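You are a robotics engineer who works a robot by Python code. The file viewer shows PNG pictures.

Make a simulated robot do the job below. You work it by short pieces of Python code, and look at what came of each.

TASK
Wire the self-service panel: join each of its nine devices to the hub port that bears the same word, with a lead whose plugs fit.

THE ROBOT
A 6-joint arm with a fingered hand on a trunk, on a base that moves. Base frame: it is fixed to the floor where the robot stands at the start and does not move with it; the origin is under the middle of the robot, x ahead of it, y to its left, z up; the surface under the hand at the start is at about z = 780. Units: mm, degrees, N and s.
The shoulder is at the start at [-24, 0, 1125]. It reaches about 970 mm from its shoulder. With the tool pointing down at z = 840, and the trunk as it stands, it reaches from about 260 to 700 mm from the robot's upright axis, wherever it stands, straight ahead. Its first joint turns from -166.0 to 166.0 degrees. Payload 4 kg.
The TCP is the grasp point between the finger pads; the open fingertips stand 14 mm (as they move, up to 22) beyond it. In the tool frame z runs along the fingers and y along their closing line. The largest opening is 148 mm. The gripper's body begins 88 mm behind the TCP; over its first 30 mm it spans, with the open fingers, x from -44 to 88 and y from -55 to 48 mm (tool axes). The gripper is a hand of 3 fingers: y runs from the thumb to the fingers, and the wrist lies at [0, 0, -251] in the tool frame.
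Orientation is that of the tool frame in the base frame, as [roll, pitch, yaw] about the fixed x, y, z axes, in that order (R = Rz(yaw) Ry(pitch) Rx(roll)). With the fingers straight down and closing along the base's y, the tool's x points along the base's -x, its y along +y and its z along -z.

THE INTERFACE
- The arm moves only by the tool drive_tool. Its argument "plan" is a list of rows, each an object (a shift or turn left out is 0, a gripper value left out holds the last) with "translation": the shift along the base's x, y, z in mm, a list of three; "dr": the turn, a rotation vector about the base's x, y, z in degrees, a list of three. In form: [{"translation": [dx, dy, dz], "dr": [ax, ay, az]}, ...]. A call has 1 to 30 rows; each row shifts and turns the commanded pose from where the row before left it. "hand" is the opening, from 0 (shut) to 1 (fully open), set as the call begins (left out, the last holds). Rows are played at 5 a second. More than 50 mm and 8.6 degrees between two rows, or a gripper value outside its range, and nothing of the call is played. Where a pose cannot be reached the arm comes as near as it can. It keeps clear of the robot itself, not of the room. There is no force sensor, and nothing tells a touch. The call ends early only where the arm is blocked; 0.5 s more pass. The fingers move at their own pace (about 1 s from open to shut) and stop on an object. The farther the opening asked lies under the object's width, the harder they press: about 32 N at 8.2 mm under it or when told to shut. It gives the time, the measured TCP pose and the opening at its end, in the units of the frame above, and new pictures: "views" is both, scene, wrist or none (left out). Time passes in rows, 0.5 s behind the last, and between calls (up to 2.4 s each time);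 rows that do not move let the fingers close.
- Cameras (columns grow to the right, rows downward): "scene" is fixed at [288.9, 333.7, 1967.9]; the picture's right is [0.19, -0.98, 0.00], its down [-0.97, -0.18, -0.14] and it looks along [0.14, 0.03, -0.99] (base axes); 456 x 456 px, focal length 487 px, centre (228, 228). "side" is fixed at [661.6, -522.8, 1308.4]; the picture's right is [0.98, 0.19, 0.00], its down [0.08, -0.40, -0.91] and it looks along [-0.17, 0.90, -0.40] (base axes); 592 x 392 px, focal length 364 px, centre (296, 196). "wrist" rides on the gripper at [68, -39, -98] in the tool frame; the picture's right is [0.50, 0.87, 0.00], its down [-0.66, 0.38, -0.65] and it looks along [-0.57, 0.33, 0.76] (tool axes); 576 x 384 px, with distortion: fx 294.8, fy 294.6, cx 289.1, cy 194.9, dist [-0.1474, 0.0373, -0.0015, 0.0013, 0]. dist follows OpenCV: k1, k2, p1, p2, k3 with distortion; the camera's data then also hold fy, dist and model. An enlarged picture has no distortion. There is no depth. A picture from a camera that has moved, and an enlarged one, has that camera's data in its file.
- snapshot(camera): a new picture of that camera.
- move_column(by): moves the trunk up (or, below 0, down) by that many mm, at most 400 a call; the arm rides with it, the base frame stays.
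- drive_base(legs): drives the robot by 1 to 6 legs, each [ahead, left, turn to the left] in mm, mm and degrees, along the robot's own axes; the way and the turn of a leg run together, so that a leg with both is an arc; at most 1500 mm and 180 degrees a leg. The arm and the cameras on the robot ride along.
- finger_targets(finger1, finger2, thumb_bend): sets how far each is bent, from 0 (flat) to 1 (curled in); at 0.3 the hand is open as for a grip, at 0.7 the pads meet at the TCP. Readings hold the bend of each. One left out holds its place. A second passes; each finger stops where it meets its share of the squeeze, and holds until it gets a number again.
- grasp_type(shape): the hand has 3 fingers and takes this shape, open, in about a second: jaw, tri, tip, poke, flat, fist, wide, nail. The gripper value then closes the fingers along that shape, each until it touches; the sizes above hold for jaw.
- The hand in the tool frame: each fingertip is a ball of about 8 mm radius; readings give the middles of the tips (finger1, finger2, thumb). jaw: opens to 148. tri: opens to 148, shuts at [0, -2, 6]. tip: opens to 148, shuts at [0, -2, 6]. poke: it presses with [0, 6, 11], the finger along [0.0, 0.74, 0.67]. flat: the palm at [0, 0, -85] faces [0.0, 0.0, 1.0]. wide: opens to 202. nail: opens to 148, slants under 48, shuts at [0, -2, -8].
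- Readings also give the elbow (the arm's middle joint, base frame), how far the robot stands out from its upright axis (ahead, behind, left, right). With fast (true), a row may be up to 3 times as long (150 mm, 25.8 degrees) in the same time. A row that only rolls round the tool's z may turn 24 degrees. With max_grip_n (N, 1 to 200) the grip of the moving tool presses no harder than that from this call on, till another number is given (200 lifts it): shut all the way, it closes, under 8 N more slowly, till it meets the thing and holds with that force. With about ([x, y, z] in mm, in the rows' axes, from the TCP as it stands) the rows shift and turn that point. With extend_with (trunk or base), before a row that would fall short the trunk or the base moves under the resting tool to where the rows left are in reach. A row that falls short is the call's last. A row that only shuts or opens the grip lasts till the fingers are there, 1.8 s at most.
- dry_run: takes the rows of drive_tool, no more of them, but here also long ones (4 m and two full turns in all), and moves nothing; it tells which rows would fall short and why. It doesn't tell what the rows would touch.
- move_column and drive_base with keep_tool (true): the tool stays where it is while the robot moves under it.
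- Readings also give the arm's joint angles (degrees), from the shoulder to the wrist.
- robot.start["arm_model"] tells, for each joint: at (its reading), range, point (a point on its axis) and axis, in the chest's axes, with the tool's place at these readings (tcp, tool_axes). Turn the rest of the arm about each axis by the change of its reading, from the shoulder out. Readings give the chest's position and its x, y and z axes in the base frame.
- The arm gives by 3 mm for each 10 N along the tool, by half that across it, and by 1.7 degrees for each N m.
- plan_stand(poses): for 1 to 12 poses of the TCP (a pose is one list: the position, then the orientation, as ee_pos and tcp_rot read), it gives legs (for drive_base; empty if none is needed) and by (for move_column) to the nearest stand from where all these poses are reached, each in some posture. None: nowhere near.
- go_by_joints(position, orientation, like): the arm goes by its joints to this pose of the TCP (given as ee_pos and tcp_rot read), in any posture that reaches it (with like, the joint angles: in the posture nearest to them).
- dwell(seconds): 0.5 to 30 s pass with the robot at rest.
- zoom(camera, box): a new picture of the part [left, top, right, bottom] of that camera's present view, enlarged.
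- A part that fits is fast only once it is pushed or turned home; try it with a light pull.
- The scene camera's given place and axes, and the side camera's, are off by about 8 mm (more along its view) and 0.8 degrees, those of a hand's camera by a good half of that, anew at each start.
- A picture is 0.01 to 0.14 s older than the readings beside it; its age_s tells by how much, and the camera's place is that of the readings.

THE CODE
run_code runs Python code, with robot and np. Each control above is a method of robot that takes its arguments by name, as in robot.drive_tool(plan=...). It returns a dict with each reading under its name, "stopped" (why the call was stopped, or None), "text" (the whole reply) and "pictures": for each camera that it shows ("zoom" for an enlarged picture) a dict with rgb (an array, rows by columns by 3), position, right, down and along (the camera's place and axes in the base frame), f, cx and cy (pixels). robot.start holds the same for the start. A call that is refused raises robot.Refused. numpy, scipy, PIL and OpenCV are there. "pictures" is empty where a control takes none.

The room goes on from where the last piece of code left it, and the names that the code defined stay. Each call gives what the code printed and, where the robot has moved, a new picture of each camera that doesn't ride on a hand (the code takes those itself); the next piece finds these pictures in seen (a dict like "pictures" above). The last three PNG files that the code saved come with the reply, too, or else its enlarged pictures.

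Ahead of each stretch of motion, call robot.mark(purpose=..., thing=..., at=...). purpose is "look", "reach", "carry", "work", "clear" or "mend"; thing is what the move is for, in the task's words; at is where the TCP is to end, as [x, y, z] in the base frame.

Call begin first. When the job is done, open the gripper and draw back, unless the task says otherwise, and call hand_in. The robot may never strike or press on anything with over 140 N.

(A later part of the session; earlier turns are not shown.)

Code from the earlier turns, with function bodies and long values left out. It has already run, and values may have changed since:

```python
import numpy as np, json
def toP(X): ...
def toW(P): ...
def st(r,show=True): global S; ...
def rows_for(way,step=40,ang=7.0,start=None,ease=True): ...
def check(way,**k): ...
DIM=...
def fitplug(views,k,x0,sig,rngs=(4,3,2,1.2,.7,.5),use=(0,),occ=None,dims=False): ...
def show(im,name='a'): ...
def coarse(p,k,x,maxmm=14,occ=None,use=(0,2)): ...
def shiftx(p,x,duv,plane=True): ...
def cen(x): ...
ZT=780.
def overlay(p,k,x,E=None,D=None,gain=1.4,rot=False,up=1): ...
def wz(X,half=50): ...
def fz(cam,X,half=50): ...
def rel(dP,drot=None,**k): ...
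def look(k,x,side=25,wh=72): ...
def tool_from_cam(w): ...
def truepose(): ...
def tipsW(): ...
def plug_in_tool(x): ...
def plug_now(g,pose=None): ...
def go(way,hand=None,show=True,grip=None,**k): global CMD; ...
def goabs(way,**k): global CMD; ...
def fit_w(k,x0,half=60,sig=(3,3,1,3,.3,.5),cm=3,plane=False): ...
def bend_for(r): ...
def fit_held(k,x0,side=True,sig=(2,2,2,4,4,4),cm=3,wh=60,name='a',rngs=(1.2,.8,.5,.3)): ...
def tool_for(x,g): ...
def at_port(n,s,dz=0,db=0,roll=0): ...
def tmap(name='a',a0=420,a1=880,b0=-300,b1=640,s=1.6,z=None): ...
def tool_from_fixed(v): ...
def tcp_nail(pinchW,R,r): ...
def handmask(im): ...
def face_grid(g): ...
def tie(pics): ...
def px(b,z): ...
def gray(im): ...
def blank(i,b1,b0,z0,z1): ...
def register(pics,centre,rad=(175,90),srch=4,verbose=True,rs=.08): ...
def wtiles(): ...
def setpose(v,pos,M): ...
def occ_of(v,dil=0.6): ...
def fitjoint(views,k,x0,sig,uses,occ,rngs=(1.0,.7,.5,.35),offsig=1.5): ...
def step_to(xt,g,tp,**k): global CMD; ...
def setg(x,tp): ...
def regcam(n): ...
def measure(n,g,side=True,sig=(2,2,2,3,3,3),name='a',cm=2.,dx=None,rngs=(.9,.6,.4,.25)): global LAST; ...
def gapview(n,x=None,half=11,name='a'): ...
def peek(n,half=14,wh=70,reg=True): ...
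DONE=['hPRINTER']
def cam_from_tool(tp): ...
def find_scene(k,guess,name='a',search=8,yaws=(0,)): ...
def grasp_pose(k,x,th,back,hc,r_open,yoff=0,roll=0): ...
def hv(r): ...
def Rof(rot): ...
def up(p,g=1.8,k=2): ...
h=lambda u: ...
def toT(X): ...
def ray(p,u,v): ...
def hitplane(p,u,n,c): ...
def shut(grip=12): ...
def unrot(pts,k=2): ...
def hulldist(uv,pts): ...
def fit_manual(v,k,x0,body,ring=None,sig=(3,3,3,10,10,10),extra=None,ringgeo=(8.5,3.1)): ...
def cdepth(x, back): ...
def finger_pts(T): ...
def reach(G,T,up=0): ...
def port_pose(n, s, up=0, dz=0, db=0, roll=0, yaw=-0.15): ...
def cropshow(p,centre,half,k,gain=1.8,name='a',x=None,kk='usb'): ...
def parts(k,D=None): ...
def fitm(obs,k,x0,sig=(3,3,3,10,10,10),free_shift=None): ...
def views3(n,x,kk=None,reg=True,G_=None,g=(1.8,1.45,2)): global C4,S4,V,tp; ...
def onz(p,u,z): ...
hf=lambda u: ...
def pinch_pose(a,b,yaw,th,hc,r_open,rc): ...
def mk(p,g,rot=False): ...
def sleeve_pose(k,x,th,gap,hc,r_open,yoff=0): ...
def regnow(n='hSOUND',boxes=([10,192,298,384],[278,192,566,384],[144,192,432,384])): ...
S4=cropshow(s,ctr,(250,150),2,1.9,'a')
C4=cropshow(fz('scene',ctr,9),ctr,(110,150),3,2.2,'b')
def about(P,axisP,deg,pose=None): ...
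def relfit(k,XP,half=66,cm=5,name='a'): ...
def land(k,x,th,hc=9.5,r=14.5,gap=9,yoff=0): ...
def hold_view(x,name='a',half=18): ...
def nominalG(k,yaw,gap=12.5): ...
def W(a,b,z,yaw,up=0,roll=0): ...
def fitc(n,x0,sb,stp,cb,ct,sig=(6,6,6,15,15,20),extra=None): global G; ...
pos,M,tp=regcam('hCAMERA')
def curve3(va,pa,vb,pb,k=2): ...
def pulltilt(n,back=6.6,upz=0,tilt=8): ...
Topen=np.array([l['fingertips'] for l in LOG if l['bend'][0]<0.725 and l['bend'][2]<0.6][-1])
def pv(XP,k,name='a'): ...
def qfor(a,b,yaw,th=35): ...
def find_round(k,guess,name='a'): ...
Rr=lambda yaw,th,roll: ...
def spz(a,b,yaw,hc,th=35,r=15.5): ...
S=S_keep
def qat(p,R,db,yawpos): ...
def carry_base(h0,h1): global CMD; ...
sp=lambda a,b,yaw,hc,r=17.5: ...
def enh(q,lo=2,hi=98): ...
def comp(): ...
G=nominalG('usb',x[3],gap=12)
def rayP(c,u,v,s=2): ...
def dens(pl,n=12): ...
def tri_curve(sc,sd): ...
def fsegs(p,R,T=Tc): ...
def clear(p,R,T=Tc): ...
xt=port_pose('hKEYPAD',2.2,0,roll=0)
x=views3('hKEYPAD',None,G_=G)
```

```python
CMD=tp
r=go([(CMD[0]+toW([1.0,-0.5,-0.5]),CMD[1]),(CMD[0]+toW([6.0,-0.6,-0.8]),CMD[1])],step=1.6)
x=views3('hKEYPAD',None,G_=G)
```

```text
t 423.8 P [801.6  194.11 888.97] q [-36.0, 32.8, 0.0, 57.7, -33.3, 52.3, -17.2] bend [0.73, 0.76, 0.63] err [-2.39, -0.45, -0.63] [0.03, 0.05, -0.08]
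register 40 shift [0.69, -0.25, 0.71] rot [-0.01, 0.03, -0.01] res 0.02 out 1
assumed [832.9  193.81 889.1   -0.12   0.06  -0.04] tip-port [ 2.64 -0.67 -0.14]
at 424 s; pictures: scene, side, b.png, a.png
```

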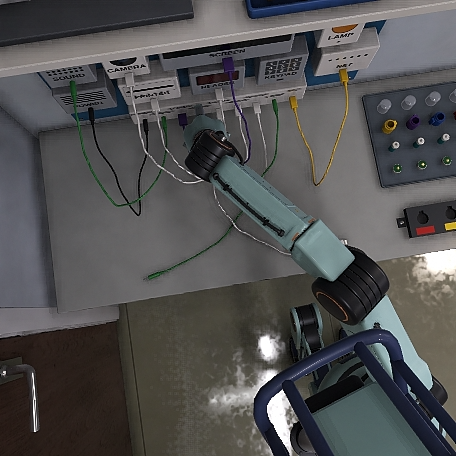

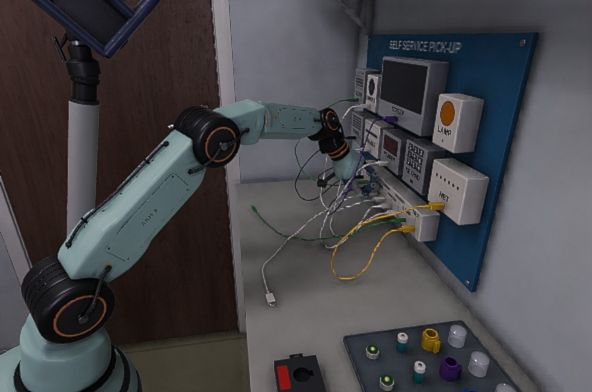

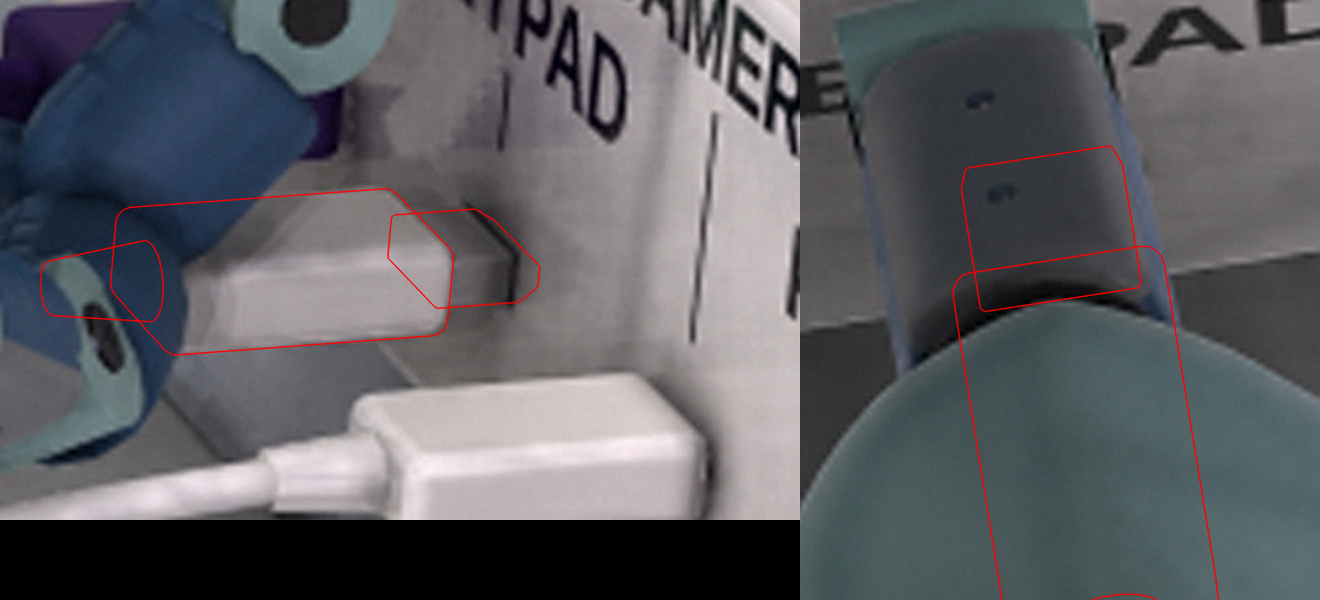

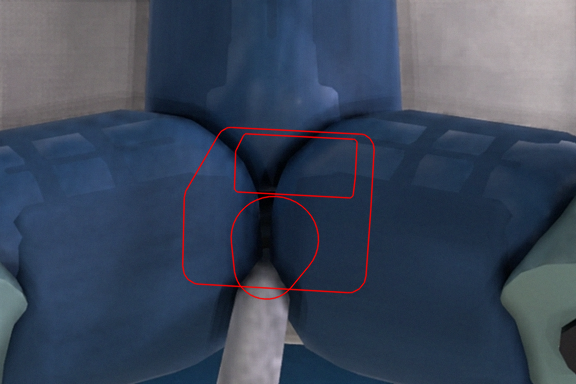

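```python
r=rel([10.5,0.3,-1.2],step=3.5)
x=views3('hKEYPAD',port_pose('hKEYPAD',-9))
print('deflection',toP(tp[0]-CMD[0]))
```

```text
t 425.0 P [807.47 195.94 889.88] q [-35.6, 34.6, 0.0, 54.5, -32.5, 53.5, -18.6] bend [0.73, 0.76, 0.63] err [-7.02, 1.08, 1.48] [-0.08, 0.14, -0.04]
register 32 shift [2.19, -0.79, -0.24] rot [-0.0, -0.01, 0.05] res 0.028 out 0
assumed [839.25 194.48 889.24  -0.15   0.     0.  ] tip-port [9. 0. 0.]
deflection [-4.83  0.27  1.25]
at 425 s; pictures: scene, side, b.png, a.png
```

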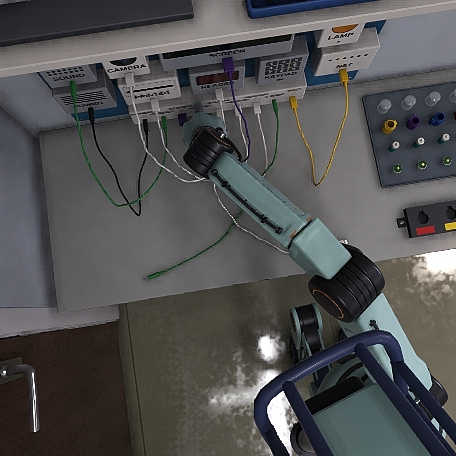

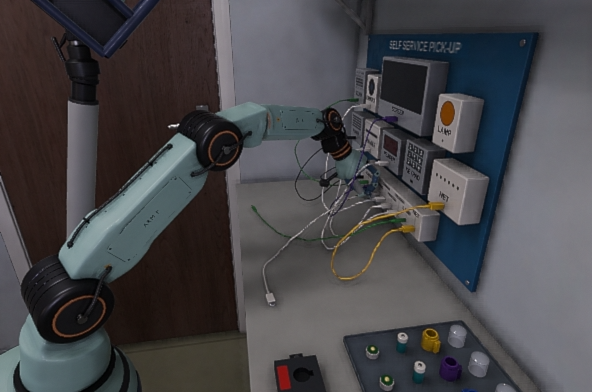

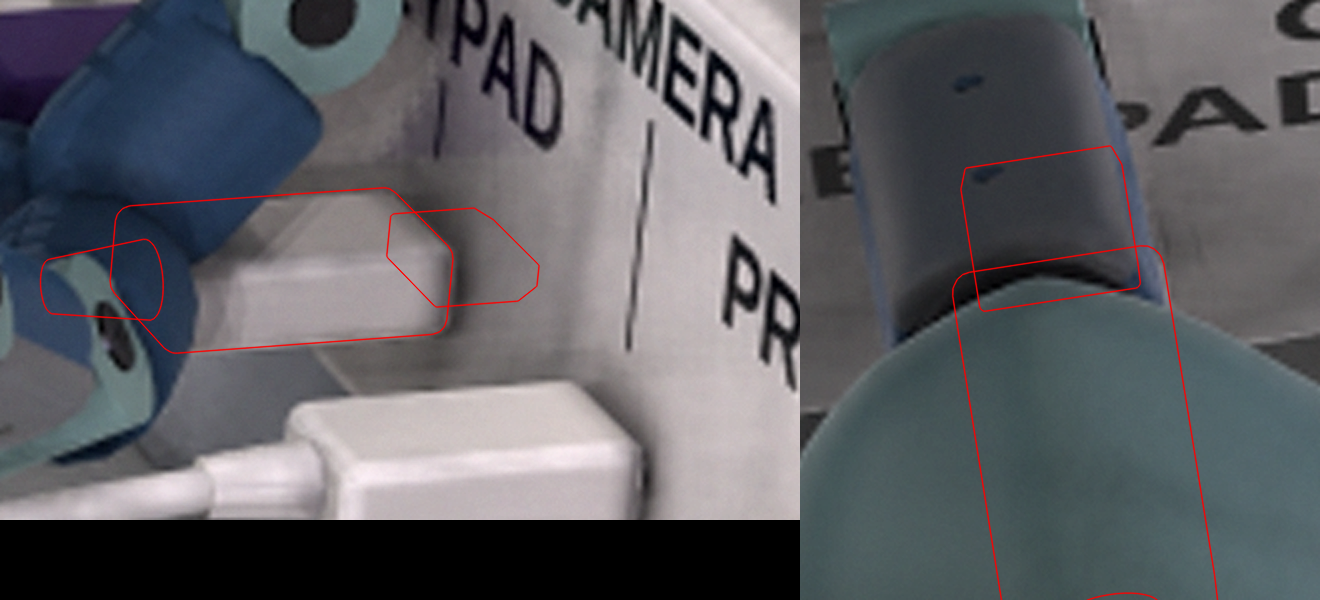

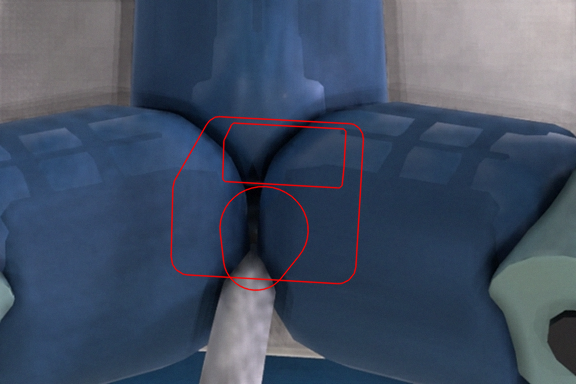

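```python
t_=pulltilt('hKEYPAD',6.9,1.4,tilt=7)
```

```text
register 43 shift [0.98, 0.05, 1.27] rot [-0.02, 0.06, -0.02] res 0.023 out 0
tcp-cmd [ 0.85 -0.03 -0.23]
at 426 s; pictures: scene, side, b.png
```

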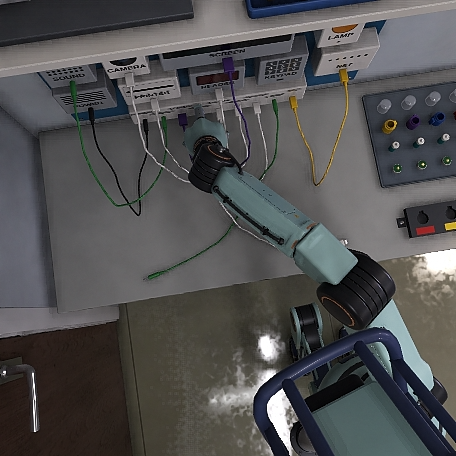

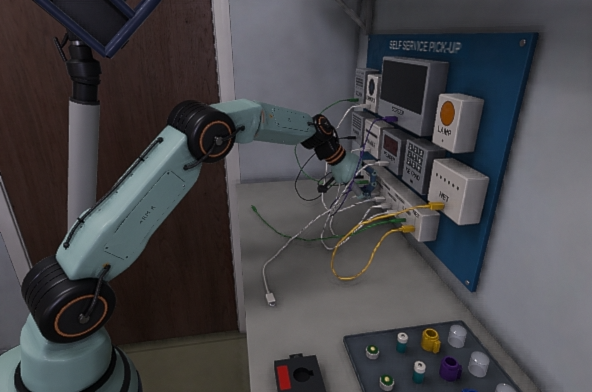

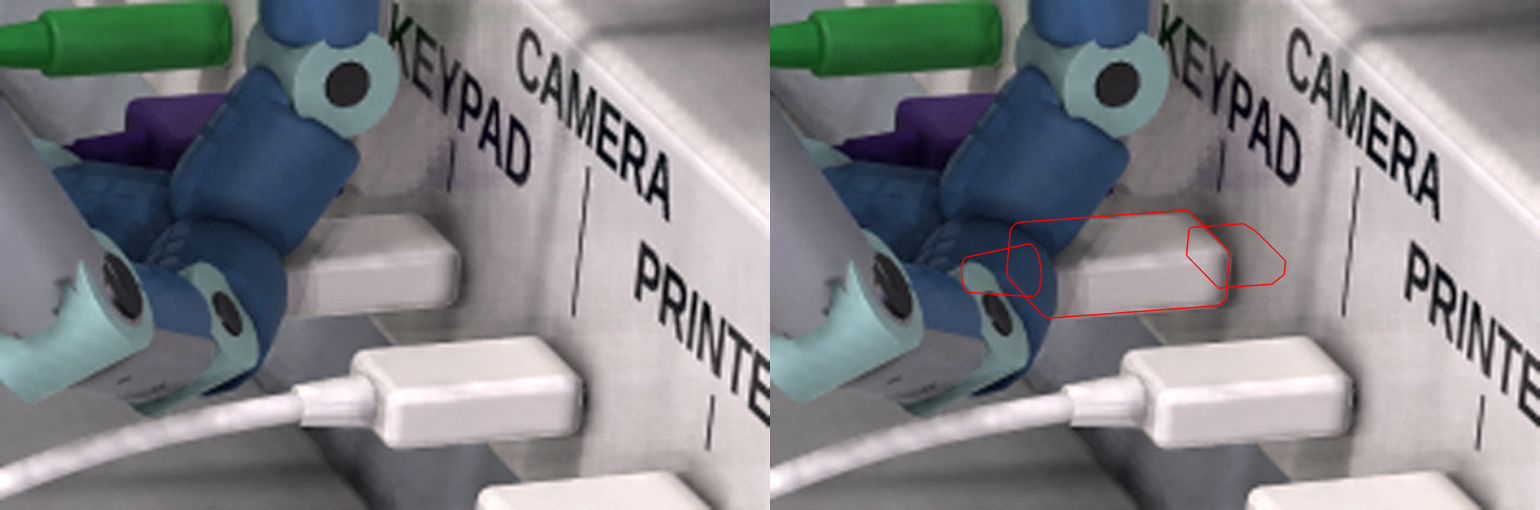

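```python
CMD=t_;DONE.append('hKEYPAD')
x0=np.array([486,-107,ZT+DIM['usb']['H']/2,-88,0,0.])
c=fz('side',cen(x0),22);best=None
for dy in (-6,-3,0,3,6):
    xx=x0+np.array([0,0,0,dy,0,0]);xx[:3]+=toP(cen(x0)-cen(xx));duv,sc=coarse(c,'usb',xx,10,use=(0,1,2))
    if best is None or sc>best[0]: best=(sc,shiftx(c,xx,duv))
XP,EE,D=fitplug([c],'usb',best[1],[3,3,.01,6,.01,.01],rngs=(2,1.2,.7,.5));print(XP,best[0])
show(overlay(c,'usb',XP,EE[0][0],gain=1.7),'a')
show(up(fz('side',toW([600,50,850]),150),1.5,2),'b')
```

```text
[ 487.16 -103.92  783.77  -83.45   -0.      0.  ] 0.4279456709797311
at 426 s; pictures: a.png, b.png
```

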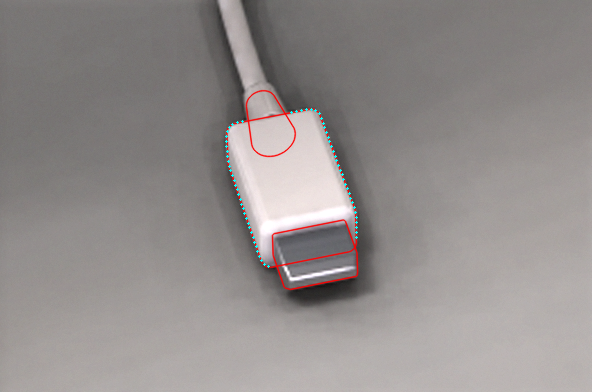

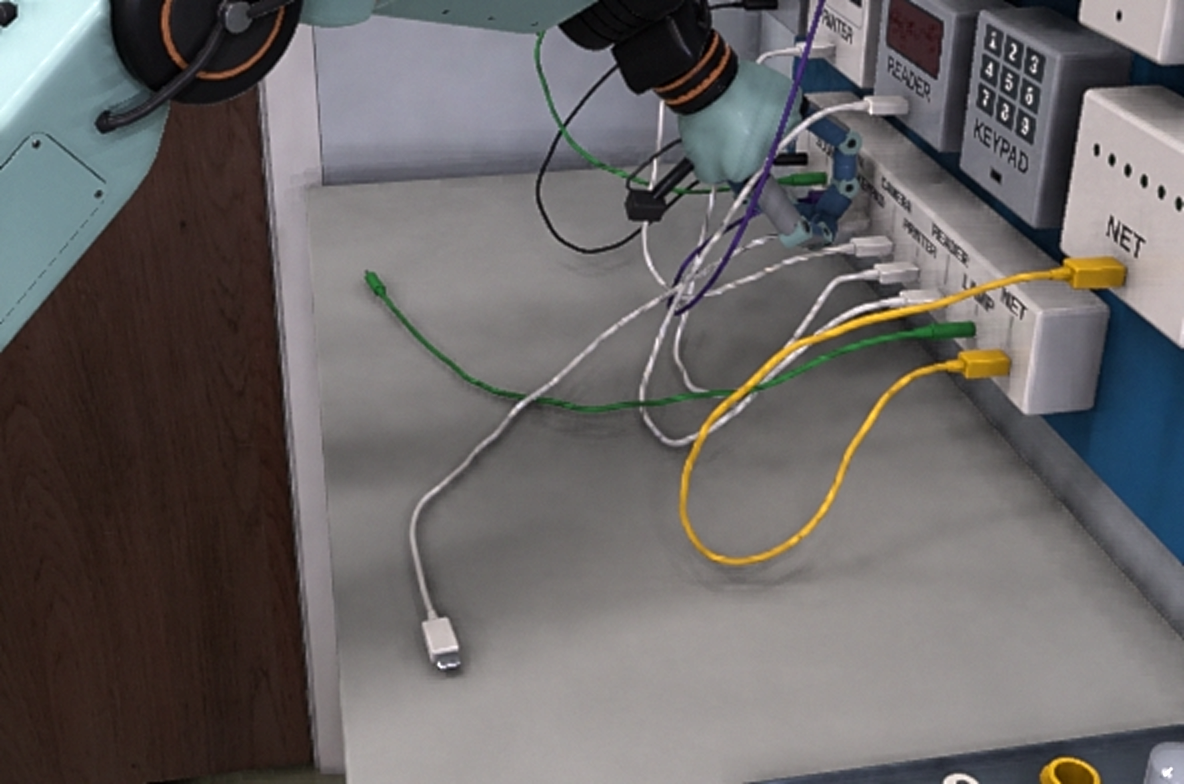

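```python
pg,Rg=sleeve_pose('usb',XP,34.5,19.5,9.5,14.5); pre=pg+toW([0,0,18])
print(toP(pg),toP(CMD[0]))
p1=(CMD[0]+toW([-24,3,16]),CMD[1])
way=[p1,(toW([740,220,920]),Rr(0,40,-6)),(toW([670,226,938]),Rr(-3,38,-3)),(toW([585,175,942]),Rr(-22,36,0)),(toW([510,50,905]),Rr(-58,35,0)),(toW([484,-40,850]),Rr(-80,34.5,0)),(pre,Rg)]
c_=check(way,step=42,ang=7.5);print(np.round(c_,1))
rows,P_,Q_=rows_for(way,step=42,ang=7.5)
for p_,R_ in list(zip(P_,Q_.as_matrix()))[:8]: print(np.round(toP(p_)),clear(p_,R_,Topen))
```

```text
[483.02 -67.86 786.28] [808.69 194.83 890.24]
[[ -38.1   27.3   69.1  -45.2   44.8   -5.4    0.   790.4  196.1  903.3  624.7  194.8 1091.8]
 [ -42.8   26.1   70.   -48.5   51.6   -0.     0.   756.4  212.3  915.6  593.3  224.7 1106. ]
 [ -46.9   24.2   72.1  -49.7   56.5    4.9    0.   719.3  225.3  926.3  560.2  245.  1119.4]
 [ -50.1   19.9   77.7  -49.8   58.3   10.1    0.   679.2  226.9  936.8  524.3  245.6 1133.4]
 [ -53.    17.1   82.1  -50.7   62.    18.6    0.   644.8  218.7  939.8  494.4  247.7 1138.6]
 [ -55.3   13.6   87.5  -51.2   66.    27.8    0.   610.3  198.6  941.4  465.9  241.3 1142.3]
 [ -56.3   10.6   91.8  -50.6   69.4   35.5    0.   584.5  174.4  942.   447.9  230.1 1145.1]
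 [ -56.7    9.    94.5  -50.    73.    42.2    0.   566.6  150.7  939.8  438.5  222.5 1143.4]
 [ -56.6    7.6   97.4  -48.9   76.    48.7    0.   550.   126.8  934.1  432.4  213.5 1138.1]
 [ -55.9    6.3  100.3  -47.6   78.1   55.     0.   534.8  102.2  925.7  429.5  202.5 1130.3]
 [ -54.5    5.2  103.3  -45.9   79.5   60.8    0.   521.4   76.7  915.7  430.   188.8 1120.8]
 [ -52.4    4.   106.2  -44.1   80.2   66.     0.   510.    49.9  905.   433.7  172.  1110.6]
 [ -49.4    2.8  109.6  -42.3   79.9   70.9    0.   499.8   20.   891.7  439.5  150.1 1097.7]
 [ -45.6    1.9  113.2  -40.8   78.4   75.4    0.   490.8  -11.1  873.8  447.5  124.9 1080.3]
 [ -41.3    2.2  116.   -39.3   76.1   79.7    0.   484.3  -38.5  851.6  458.5  101.4 1058.4]
 [ -37.6    3.7  119.7  -40.1   71.2   82.5    0.   482.5  -60.2  819.8  463.8   80.7 1026.6]
 [ -36.1    4.9  120.9  -40.7   68.9   83.9    0.   483.   -67.9  804.3  466.8   73.4 1011.1]]
[809. 195. 890.] {'READERdev': [53.0, 35.0, 2.0], 'PRINTERdev': [24.0, 79.0, 96.0], 'CAMERA': [43.0, 38.0, -2.0], 'purple': [-1.0, 35.0, 45.0]}
[790. 196. 903.] {'READERdev': [53.0, 34.0, -8.0], 'PRINTERdev': [27.0, 76.0, 88.0], 'CAMERA': [47.0, 43.0, 14.0], 'purple': [10.0, 38.0, 43.0]}
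[756. 212. 916.] {'READERdev': [60.0, 53.0, -9.0], 'PRINTERdev': [28.0, 59.0, 70.0], 'CAMERA': [24.0, 67.0, 41.0], 'purple': [28.0, 43.0, 45.0]}
[719. 225. 926.] {'READERdev': [61.0, 52.0, 17.0], 'PRINTERdev': [50.0, 55.0, 72.0], 'CAMERA': [25.0, 65.0, 65.0], 'purple': [53.0, 59.0, 59.0]}
[679. 227. 937.] {'READERdev': [71.0, 58.0, 47.0], 'PRINTERdev': [85.0, 80.0, 100.0], 'CAMERA': [49.0, 66.0, 81.0], 'purple': [81.0, 85.0, 81.0]}
[645. 219. 940.] {'READERdev': [83.0, 68.0, 71.0], 'PRINTERdev': [117.0, 113.0, 132.0], 'CAMERA': [79.0, 87.0, 96.0], 'purple': [103.0, 104.0, 98.0]}
[610. 199. 941.] {'READERdev': [96.0, 82.0, 96.0], 'PRINTERdev': [152.0, 152.0, 169.0], 'CAMERA': [113.0, 116.0, 121.0], 'purple': [115.0, 110.0, 112.0]}
[584. 174. 942.] {'READERdev': [110.0, 101.0, 118.0], 'PRINTERdev': [178.0, 183.0, 187.0], 'CAMERA': [132.0, 137.0, 146.0], 'purple': [125.0, 112.0, 125.0]}
at 426 s; pictures: none, as the robot has not moved
```

```python
robot.mark(purpose='clear',thing='KEYPAD hub plug',at=[float(v) for v in p1[0]])
r=go([p1],hand=hv(14.5),step=14)
robot.mark(purpose='reach',thing='second white USB plug of the KEYPAD lead',at=[float(v) for v in pg])
r=go(way[1:],step=42,ang=7.5)
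x=relfit('usb',XP)
gapview('hKEYPAD',name='b')
```

```text
t 427.3 P [784.32 198.49 907.01] q [-38.7, 26.8, 0.0, 69.5, -45.5, 45.3, -5.0] bend [0.72, 0.72, 0.6] err [-0.37, 0.65, 0.78] [0.06, 0.03, 0.09]
t 431.0 P [481.3  -66.82 803.22] q [-36.4, 5.1, 0.0, 120.7, -40.7, 69.4, 84.1] bend [0.72, 0.72, 0.6] err [-1.72, 1.04, -1.06] [-0.34, 0.14, 0.02]
plug in the command frame [ 489.01 -102.71  783.76  -83.84   -0.43    0.31] minus scene [ 1.86  1.21 -0.   -0.39] 47
at 431 s; pictures: scene, side, a.png, b.png
```

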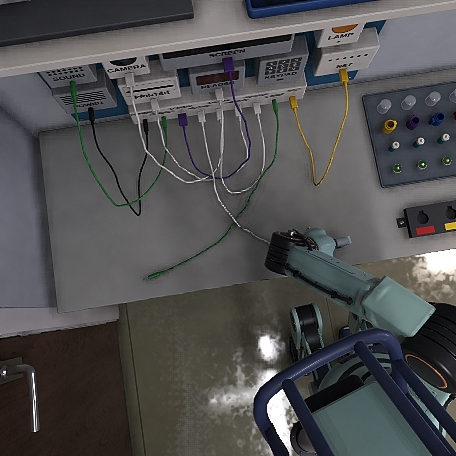

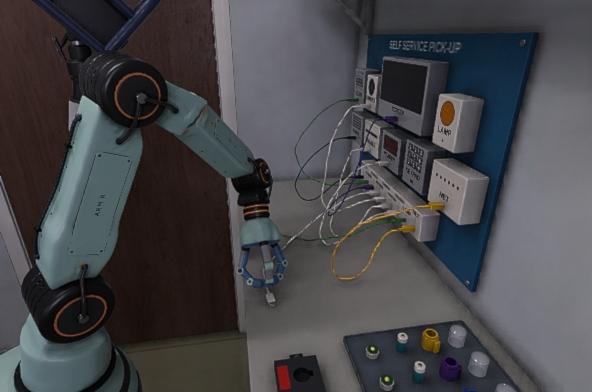

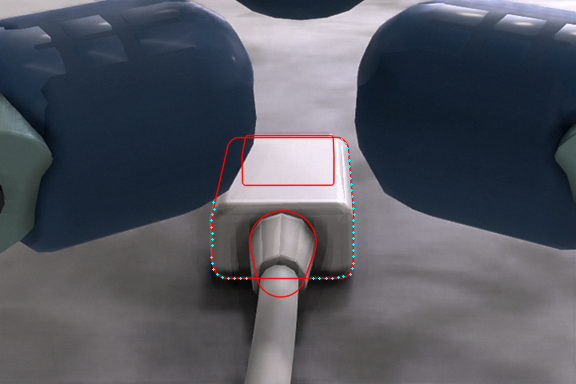

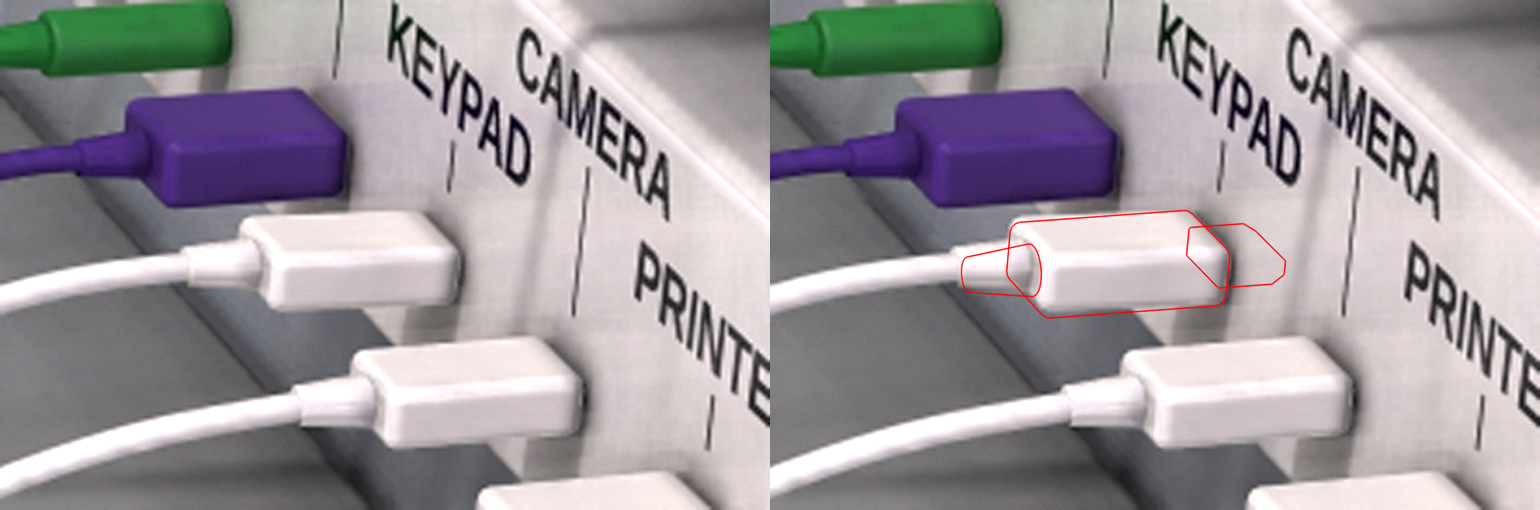

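```python
r=go(land('usb',x,34.5,hc=9.15,gap=9.3),step=6,ang=3.5)
r=robot.drive_tool(plan=[dict(translation=[0,0,0],dr=[0,0,0])]*3,hand=0,max_grip_n=12);st(r,False);print(r['time_s'],r['stopped'])
pv(XP,'usb')
```

```text
t 432.5 P [484.41 -74.82 786.54] q [-34.6, 6.7, 0.0, 121.7, -41.7, 66.5, 85.0] bend [0.72, 0.72, 0.6] err [-1.81, 1.95, 0.61] [-0.11, 0.22, -0.01]
433.4 None
f2-f1 14.7 f2-th 14.7 f1-th 17.4 [-2.43  1.21 -0.18]
at 433 s; pictures: scene, side, a.png
```

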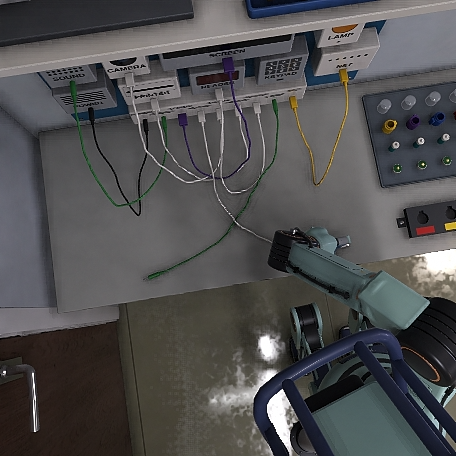

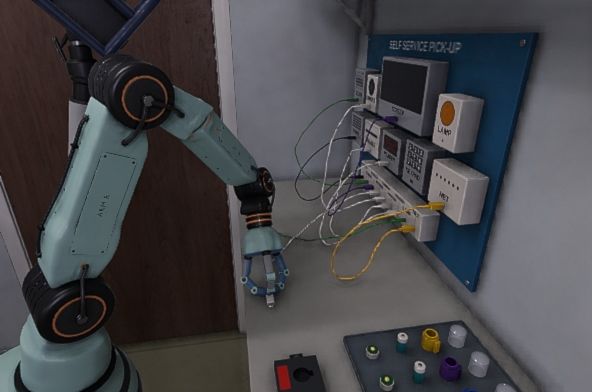

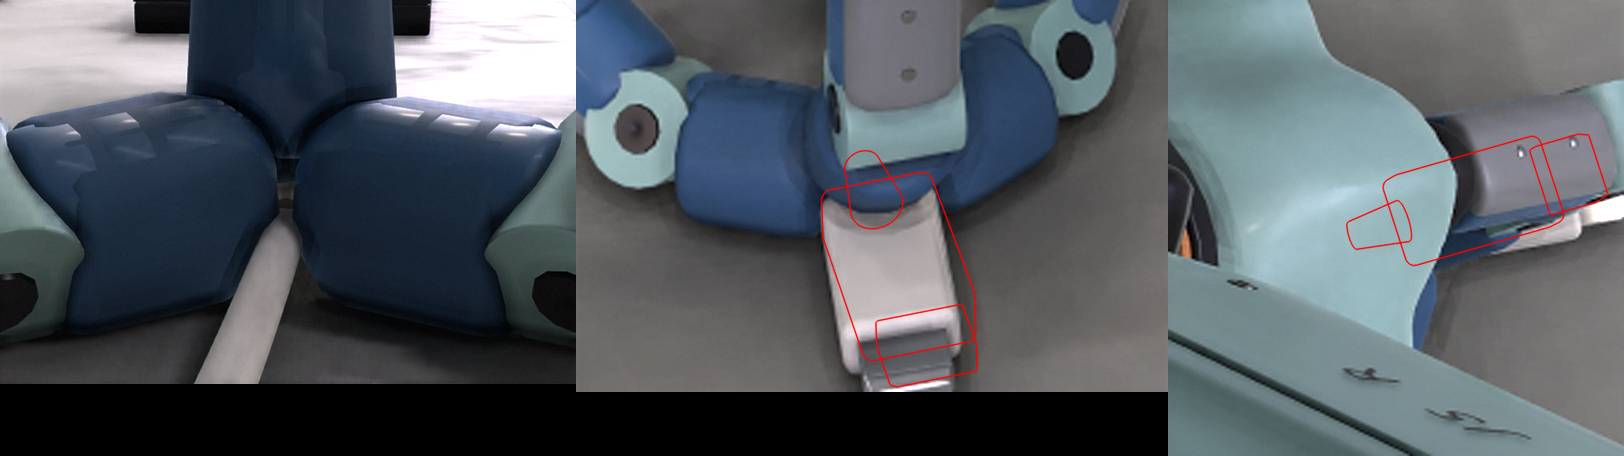

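```python
G=nominalG('usb',x[3]-5,gap=12)
robot.mark(purpose='carry',thing='white USB plug to the KEYPAD device port',at=[float(v) for v in tool_for(port_pose('KEYPAD',16),G)[0]])
r=rel([0,0,22],step=9)
hold_view(plug_now(G,CMD))
T=np.array(S['fingertips']);print(np.linalg.norm(T[1]-T[0]),np.linalg.norm(T[1]-T[2]),np.linalg.norm(T[0]-T[2]))
```

```text
t 434.5 P [483.65 -76.74 806.6 ] q [-35.0, 4.5, 0.0, 120.6, -40.8, 69.3, 83.0] bend [0.74, 0.76, 0.62] err [-2.57, 0.03, -1.33] [-0.33, 0.14, -0.07]
14.019985734657507 12.928650354928777 17.700564962734948
at 434 s; pictures: scene, side, a.png
```

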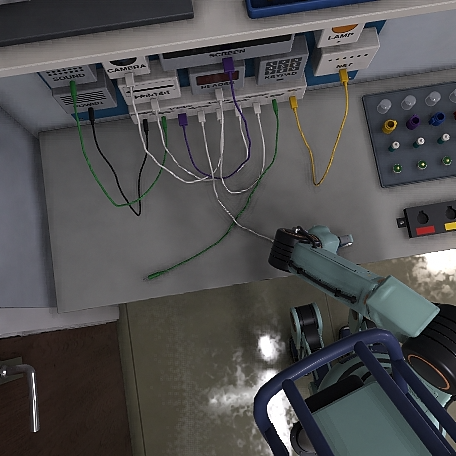

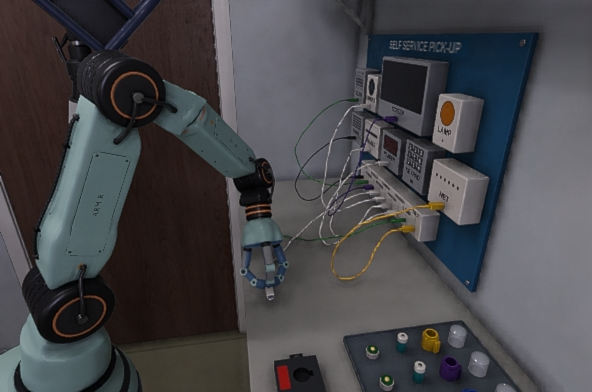

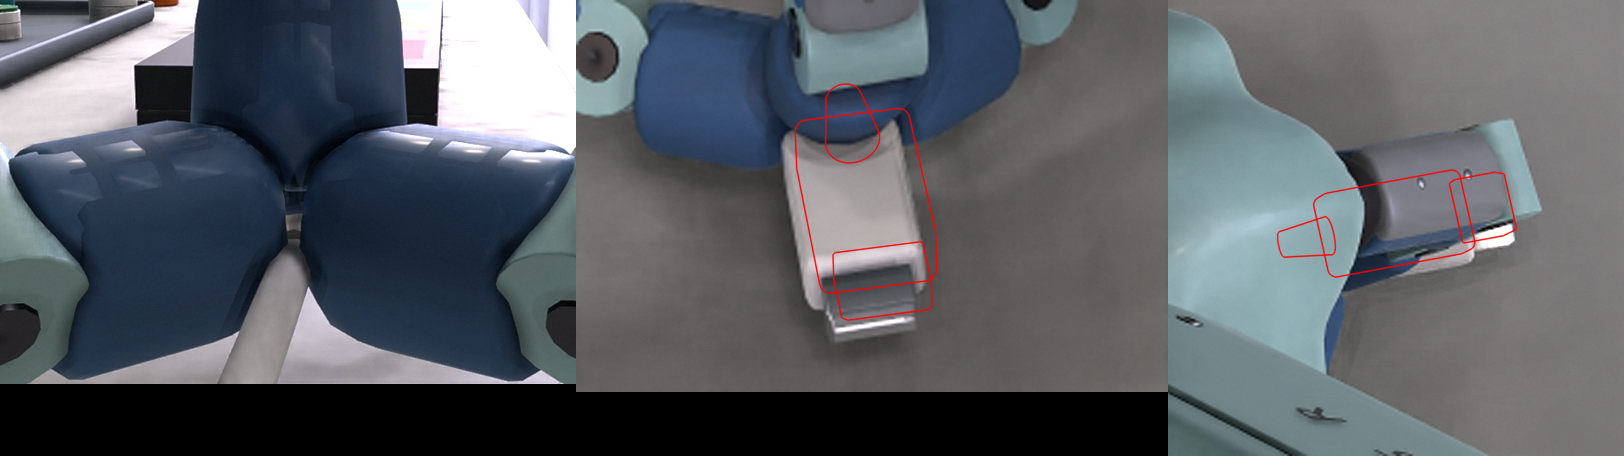

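```python
way=[W(500,-88,870,-72),W(560,-32,958,-36,0,2),W(660,8,1008,-8,0,4),W(760,15,1003,0,0,6),tool_for(port_pose('KEYPAD',17,0,roll=7),G)]
c_=check(way,step=30,ang=6);print(np.round(c_,1)[::3], c_[:,6].max())
r=go(way,step=30,ang=6)
x=views3('KEYPAD',None,G_=G)
```

```text
[[ -35.8    2.4  121.   -41.5   69.6   80.1    0.   486.6  -73.5  821.3  463.4   66.7 1028.2]
 [ -41.6   -6.   120.8  -45.2   71.8   65.7    0.   493.6  -53.9  883.2  428.3   72.2 1090.1]
 [ -44.3  -11.5  119.2  -48.1   68.9   49.8    0.   512.9  -31.9  928.3  409.9   66.  1135.3]
 [ -42.9  -14.8  115.9  -47.4   61.6   30.     0.   542.6   -9.3  966.5  412.4   49.8 1172.8]
 [ -34.1  -13.4  106.9  -36.4   50.8   -0.2    0.   601.6    8.1 1004.1  458.6   20.6 1210. ]
 [ -23.5   -4.9   95.4  -18.7   43.4  -28.8    0.   680.8   15.6 1007.5  537.6   -5.7 1212.6]
 [ -16.9    8.    78.8   -6.2   44.4  -44.6    0.   770.7   16.1  997.9  629.   -20.4 1201.9]] 1.3838771334493967e-11
t 438.8 P [781.05  16.07 994.81] q [-16.7, 9.7, 0.0, 76.8, -6.1, 44.3, -44.5] bend [0.73, 0.76, 0.63] err [-1.24, -0.02, -0.74] [0.07, -0.43, -0.33]
register 153 shift [0.17, -0.01, 0.27] rot [0.02, -0.03, -0.04] res 0.043 out 0
assumed [811.69  15.11 993.99  -0.49   0.41   7.03] tip-port [-18.08  -0.33  -0.25]
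at 439 s; pictures: scene, side, b.png, a.png
```

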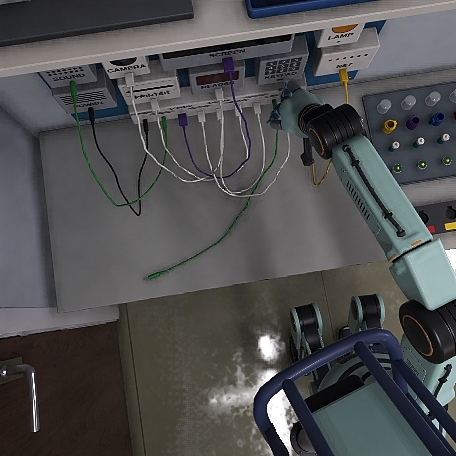

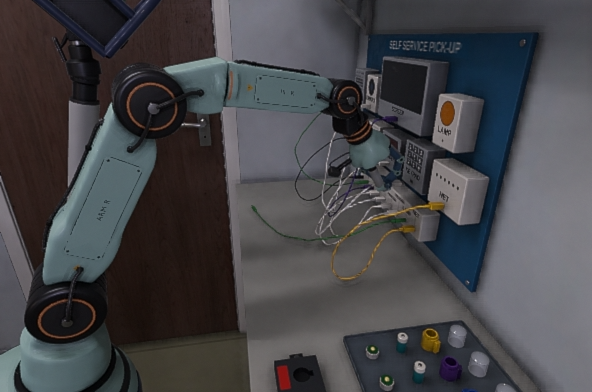

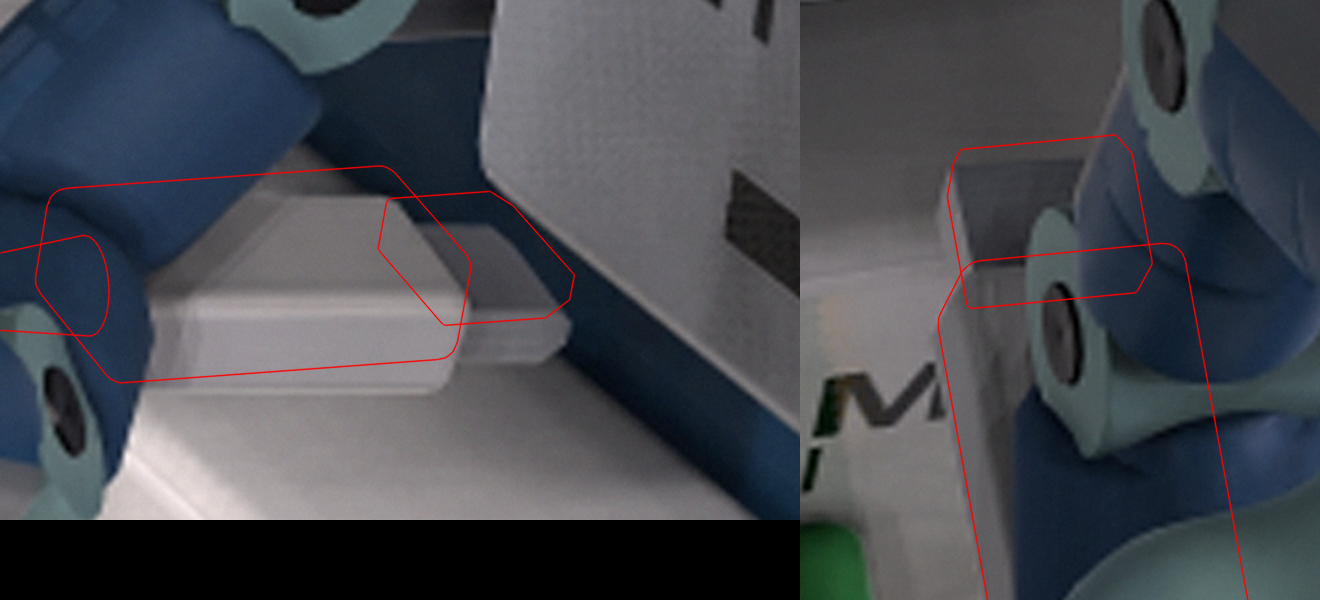

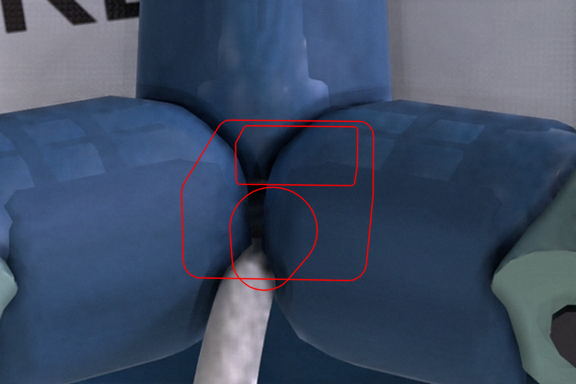

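```python
im=np.zeros((600,1320,3),np.uint8);im[:520,:800]=enh(S4,15,92);im[:,800:]=enh(C4,15,99);show(im,'b')
```

```text
at 439 s; pictures: b.png
```

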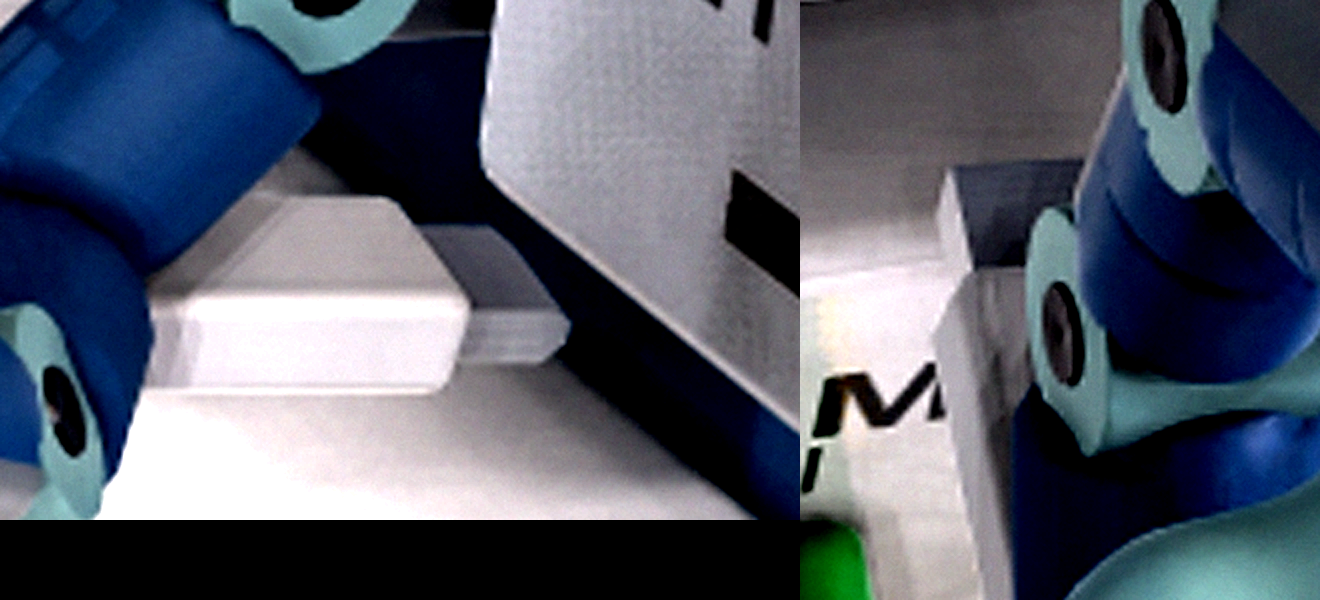

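```python
x=fitc('KEYPAD',x+[0,0,-3,0,-4.5,0],
 [(260,194),(320,196),(385,197),(412,222),(440,260),(468,302),(460,345),(450,378),(425,394),(300,394),(155,394)],
 [(430,225),(485,226),(515,248),(548,290),(571,325),(560,350),(535,364),(470,364)],
 [(936,345),(952,440),(968,520),(982,590),(950,298),(985,267),(1020,266)],
 [(960,165),(1010,163),(1075,160),(942,188),(938,220),(944,255)])
```

```text
fit [811.9   15.21 991.18   0.02  -4.37  10.9    0.01  -0.    -0.     0.01] sd [0.27 0.29 0.34 0.49 0.51 1.22] 
 res [0.0, -0.5, -0.6, -0.4, -0.4, -0.7, 0.1, 0.2, -0.6, -0.4, -0.3, 0.9, 0.7, 0.3, 0.6, 0.5, 0.4, 0.3, 0.3, -1.5, -0.2, -0.0, 0.2, -0.3, 0.2, -0.1, 0.2, -0.0, -0.2, 0.5, 0.4, 0.7]
tips [[-39.2, 10.0, 3.6], [-31.7, 2.5, 11.7], [-38.4, -7.0, 4.5]] theta_eff 39.1 knuckles [-18.3 -18.4]
tip end - port [-17.9   -0.15  -3.81]
at 439 s; pictures: b.png
```

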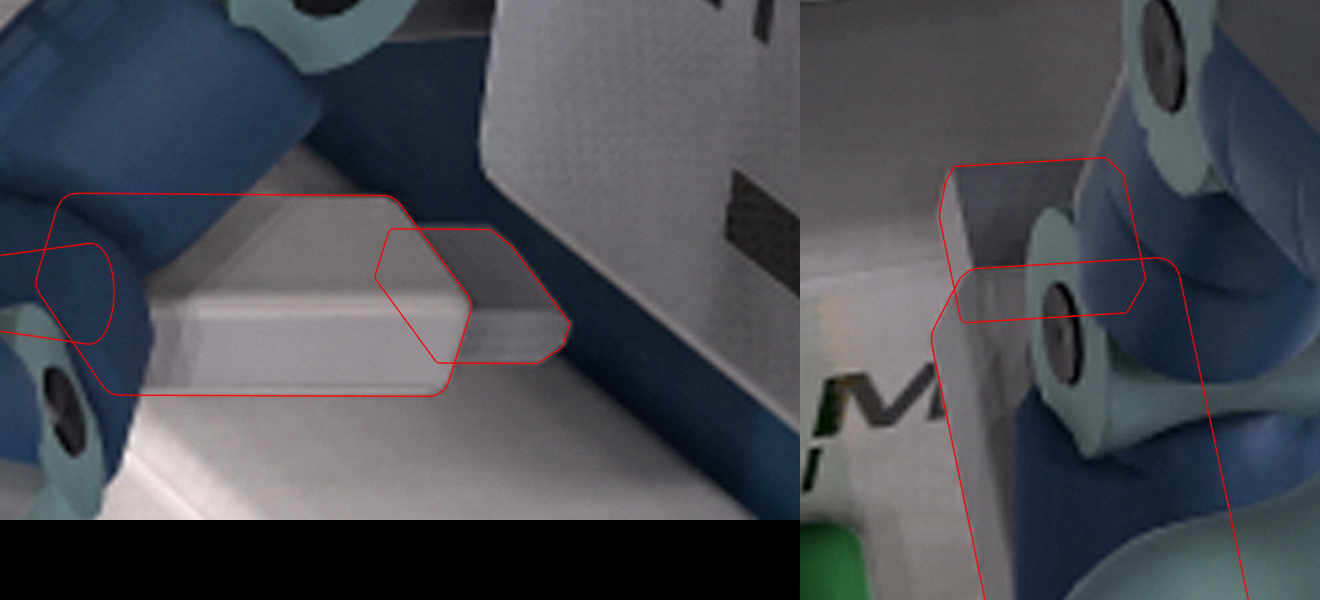

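```python
xt=port_pose('KEYPAD',2.2,0,roll=0)
CMD=tp
print(np.round(check([tool_for(xt,G),tool_for(port_pose('KEYPAD',-14,0,roll=0),G)]),1))
robot.mark(purpose='work',thing='white USB plug into the KEYPAD device port',at=[float(v) for v in tool_for(port_pose('KEYPAD',-9),G)[0]])
r=step_to(xt,G,tp,step=4,ang=2.5)
x=views3('KEYPAD',None,G_=G)
```

```text
[[ -17.8    9.5   77.5  -10.5   43.7  -42.3    0.   782.1   16.   995.3  635.2  -11.6 1196.9]
 [ -19.7   10.3   76.9  -18.3   43.9  -38.4    0.   788.1   16.3  995.5  634.9    4.4 1194. ]
 [ -20.9   12.2   74.8  -24.1   44.7  -36.     0.   800.1   16.6  995.6  641.7   17.5 1190.3]
 [ -20.4   14.3   71.4  -23.    45.6  -37.4    0.   812.9   16.5  995.6  654.5   17.4 1190.3]]
t 440.5 P [795.39  17.35 995.52] q [-21.1, 11.7, 0.0, 75.4, -23.9, 44.5, -35.9] bend [0.73, 0.76, 0.63] err [-1.29, 0.82, -0.11] [0.28, 0.11, 0.21]
register 159 shift [0.63, -0.58, 0.02] rot [-0.07, -0.13, -0.09] res 0.041 out 15
assumed [826.96  15.42 994.37  -0.04  -0.03   0.17] tip-port [-2.81  0.05  0.06]
at 441 s; pictures: scene, side, b.png, a.png
```

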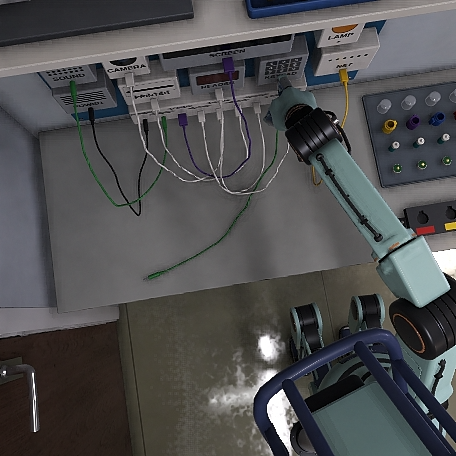

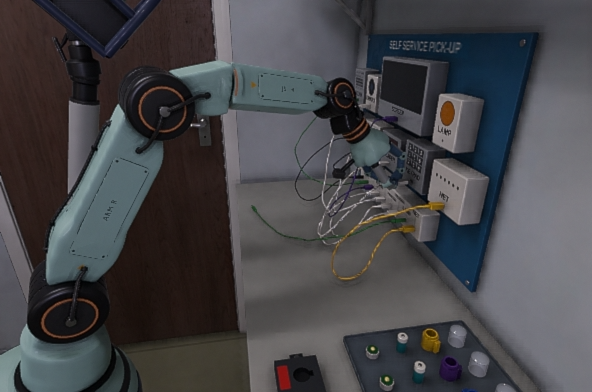

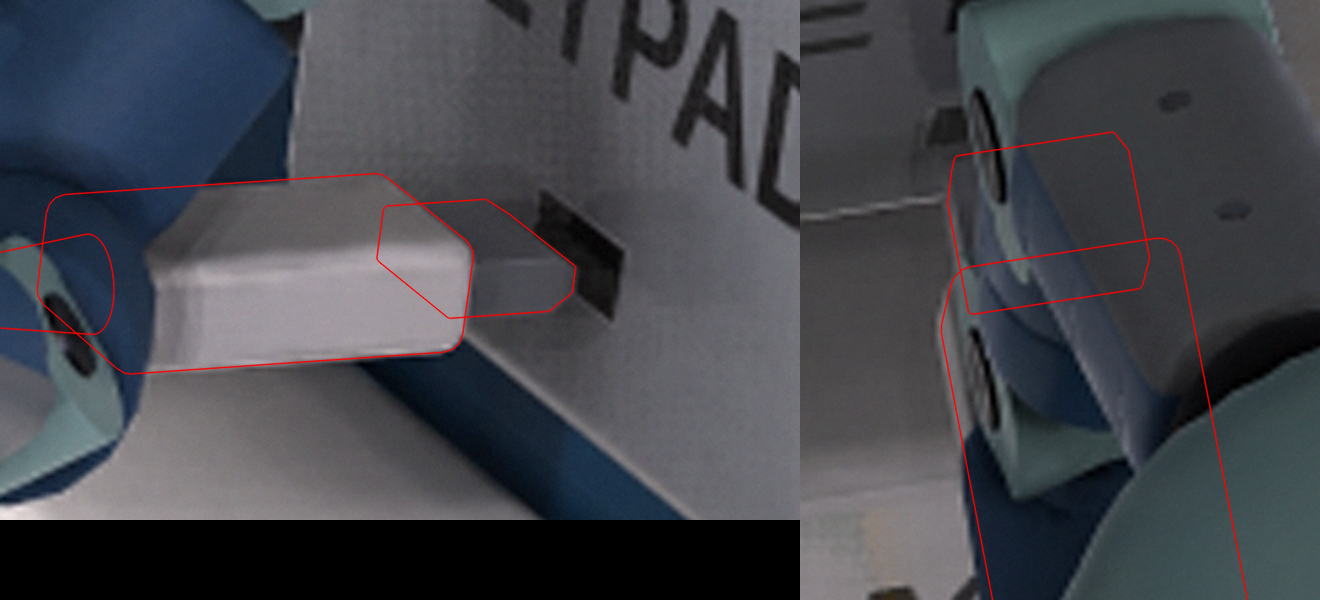

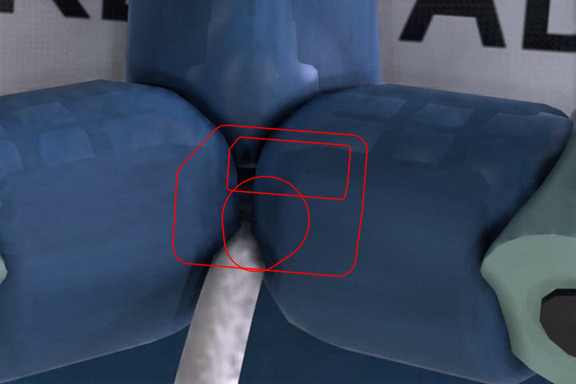

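```python
CMD=tp
r=go([(CMD[0]+toW([7.0,-0.15,-0.3]),CMD[1])],step=1.6)
x=views3('KEYPAD',None,G_=G)
```

```text
t 442.0 P [801.05  17.9  995.65] q [-20.8, 12.7, 0.0, 73.8, -23.4, 45.0, -36.6] bend [0.73, 0.76, 0.63] err [-2.03, 1.55, 0.24] [0.07, 0.07, 0.01]
register 155 shift [0.35, -1.46, 0.17] rot [0.0, -0.02, -0.09] res 0.042 out 17
assumed [832.28  15.32 994.45  -0.03  -0.09   0.15] tip-port [ 2.51 -0.04  0.13]
at 442 s; pictures: scene, side, b.png, a.png
```

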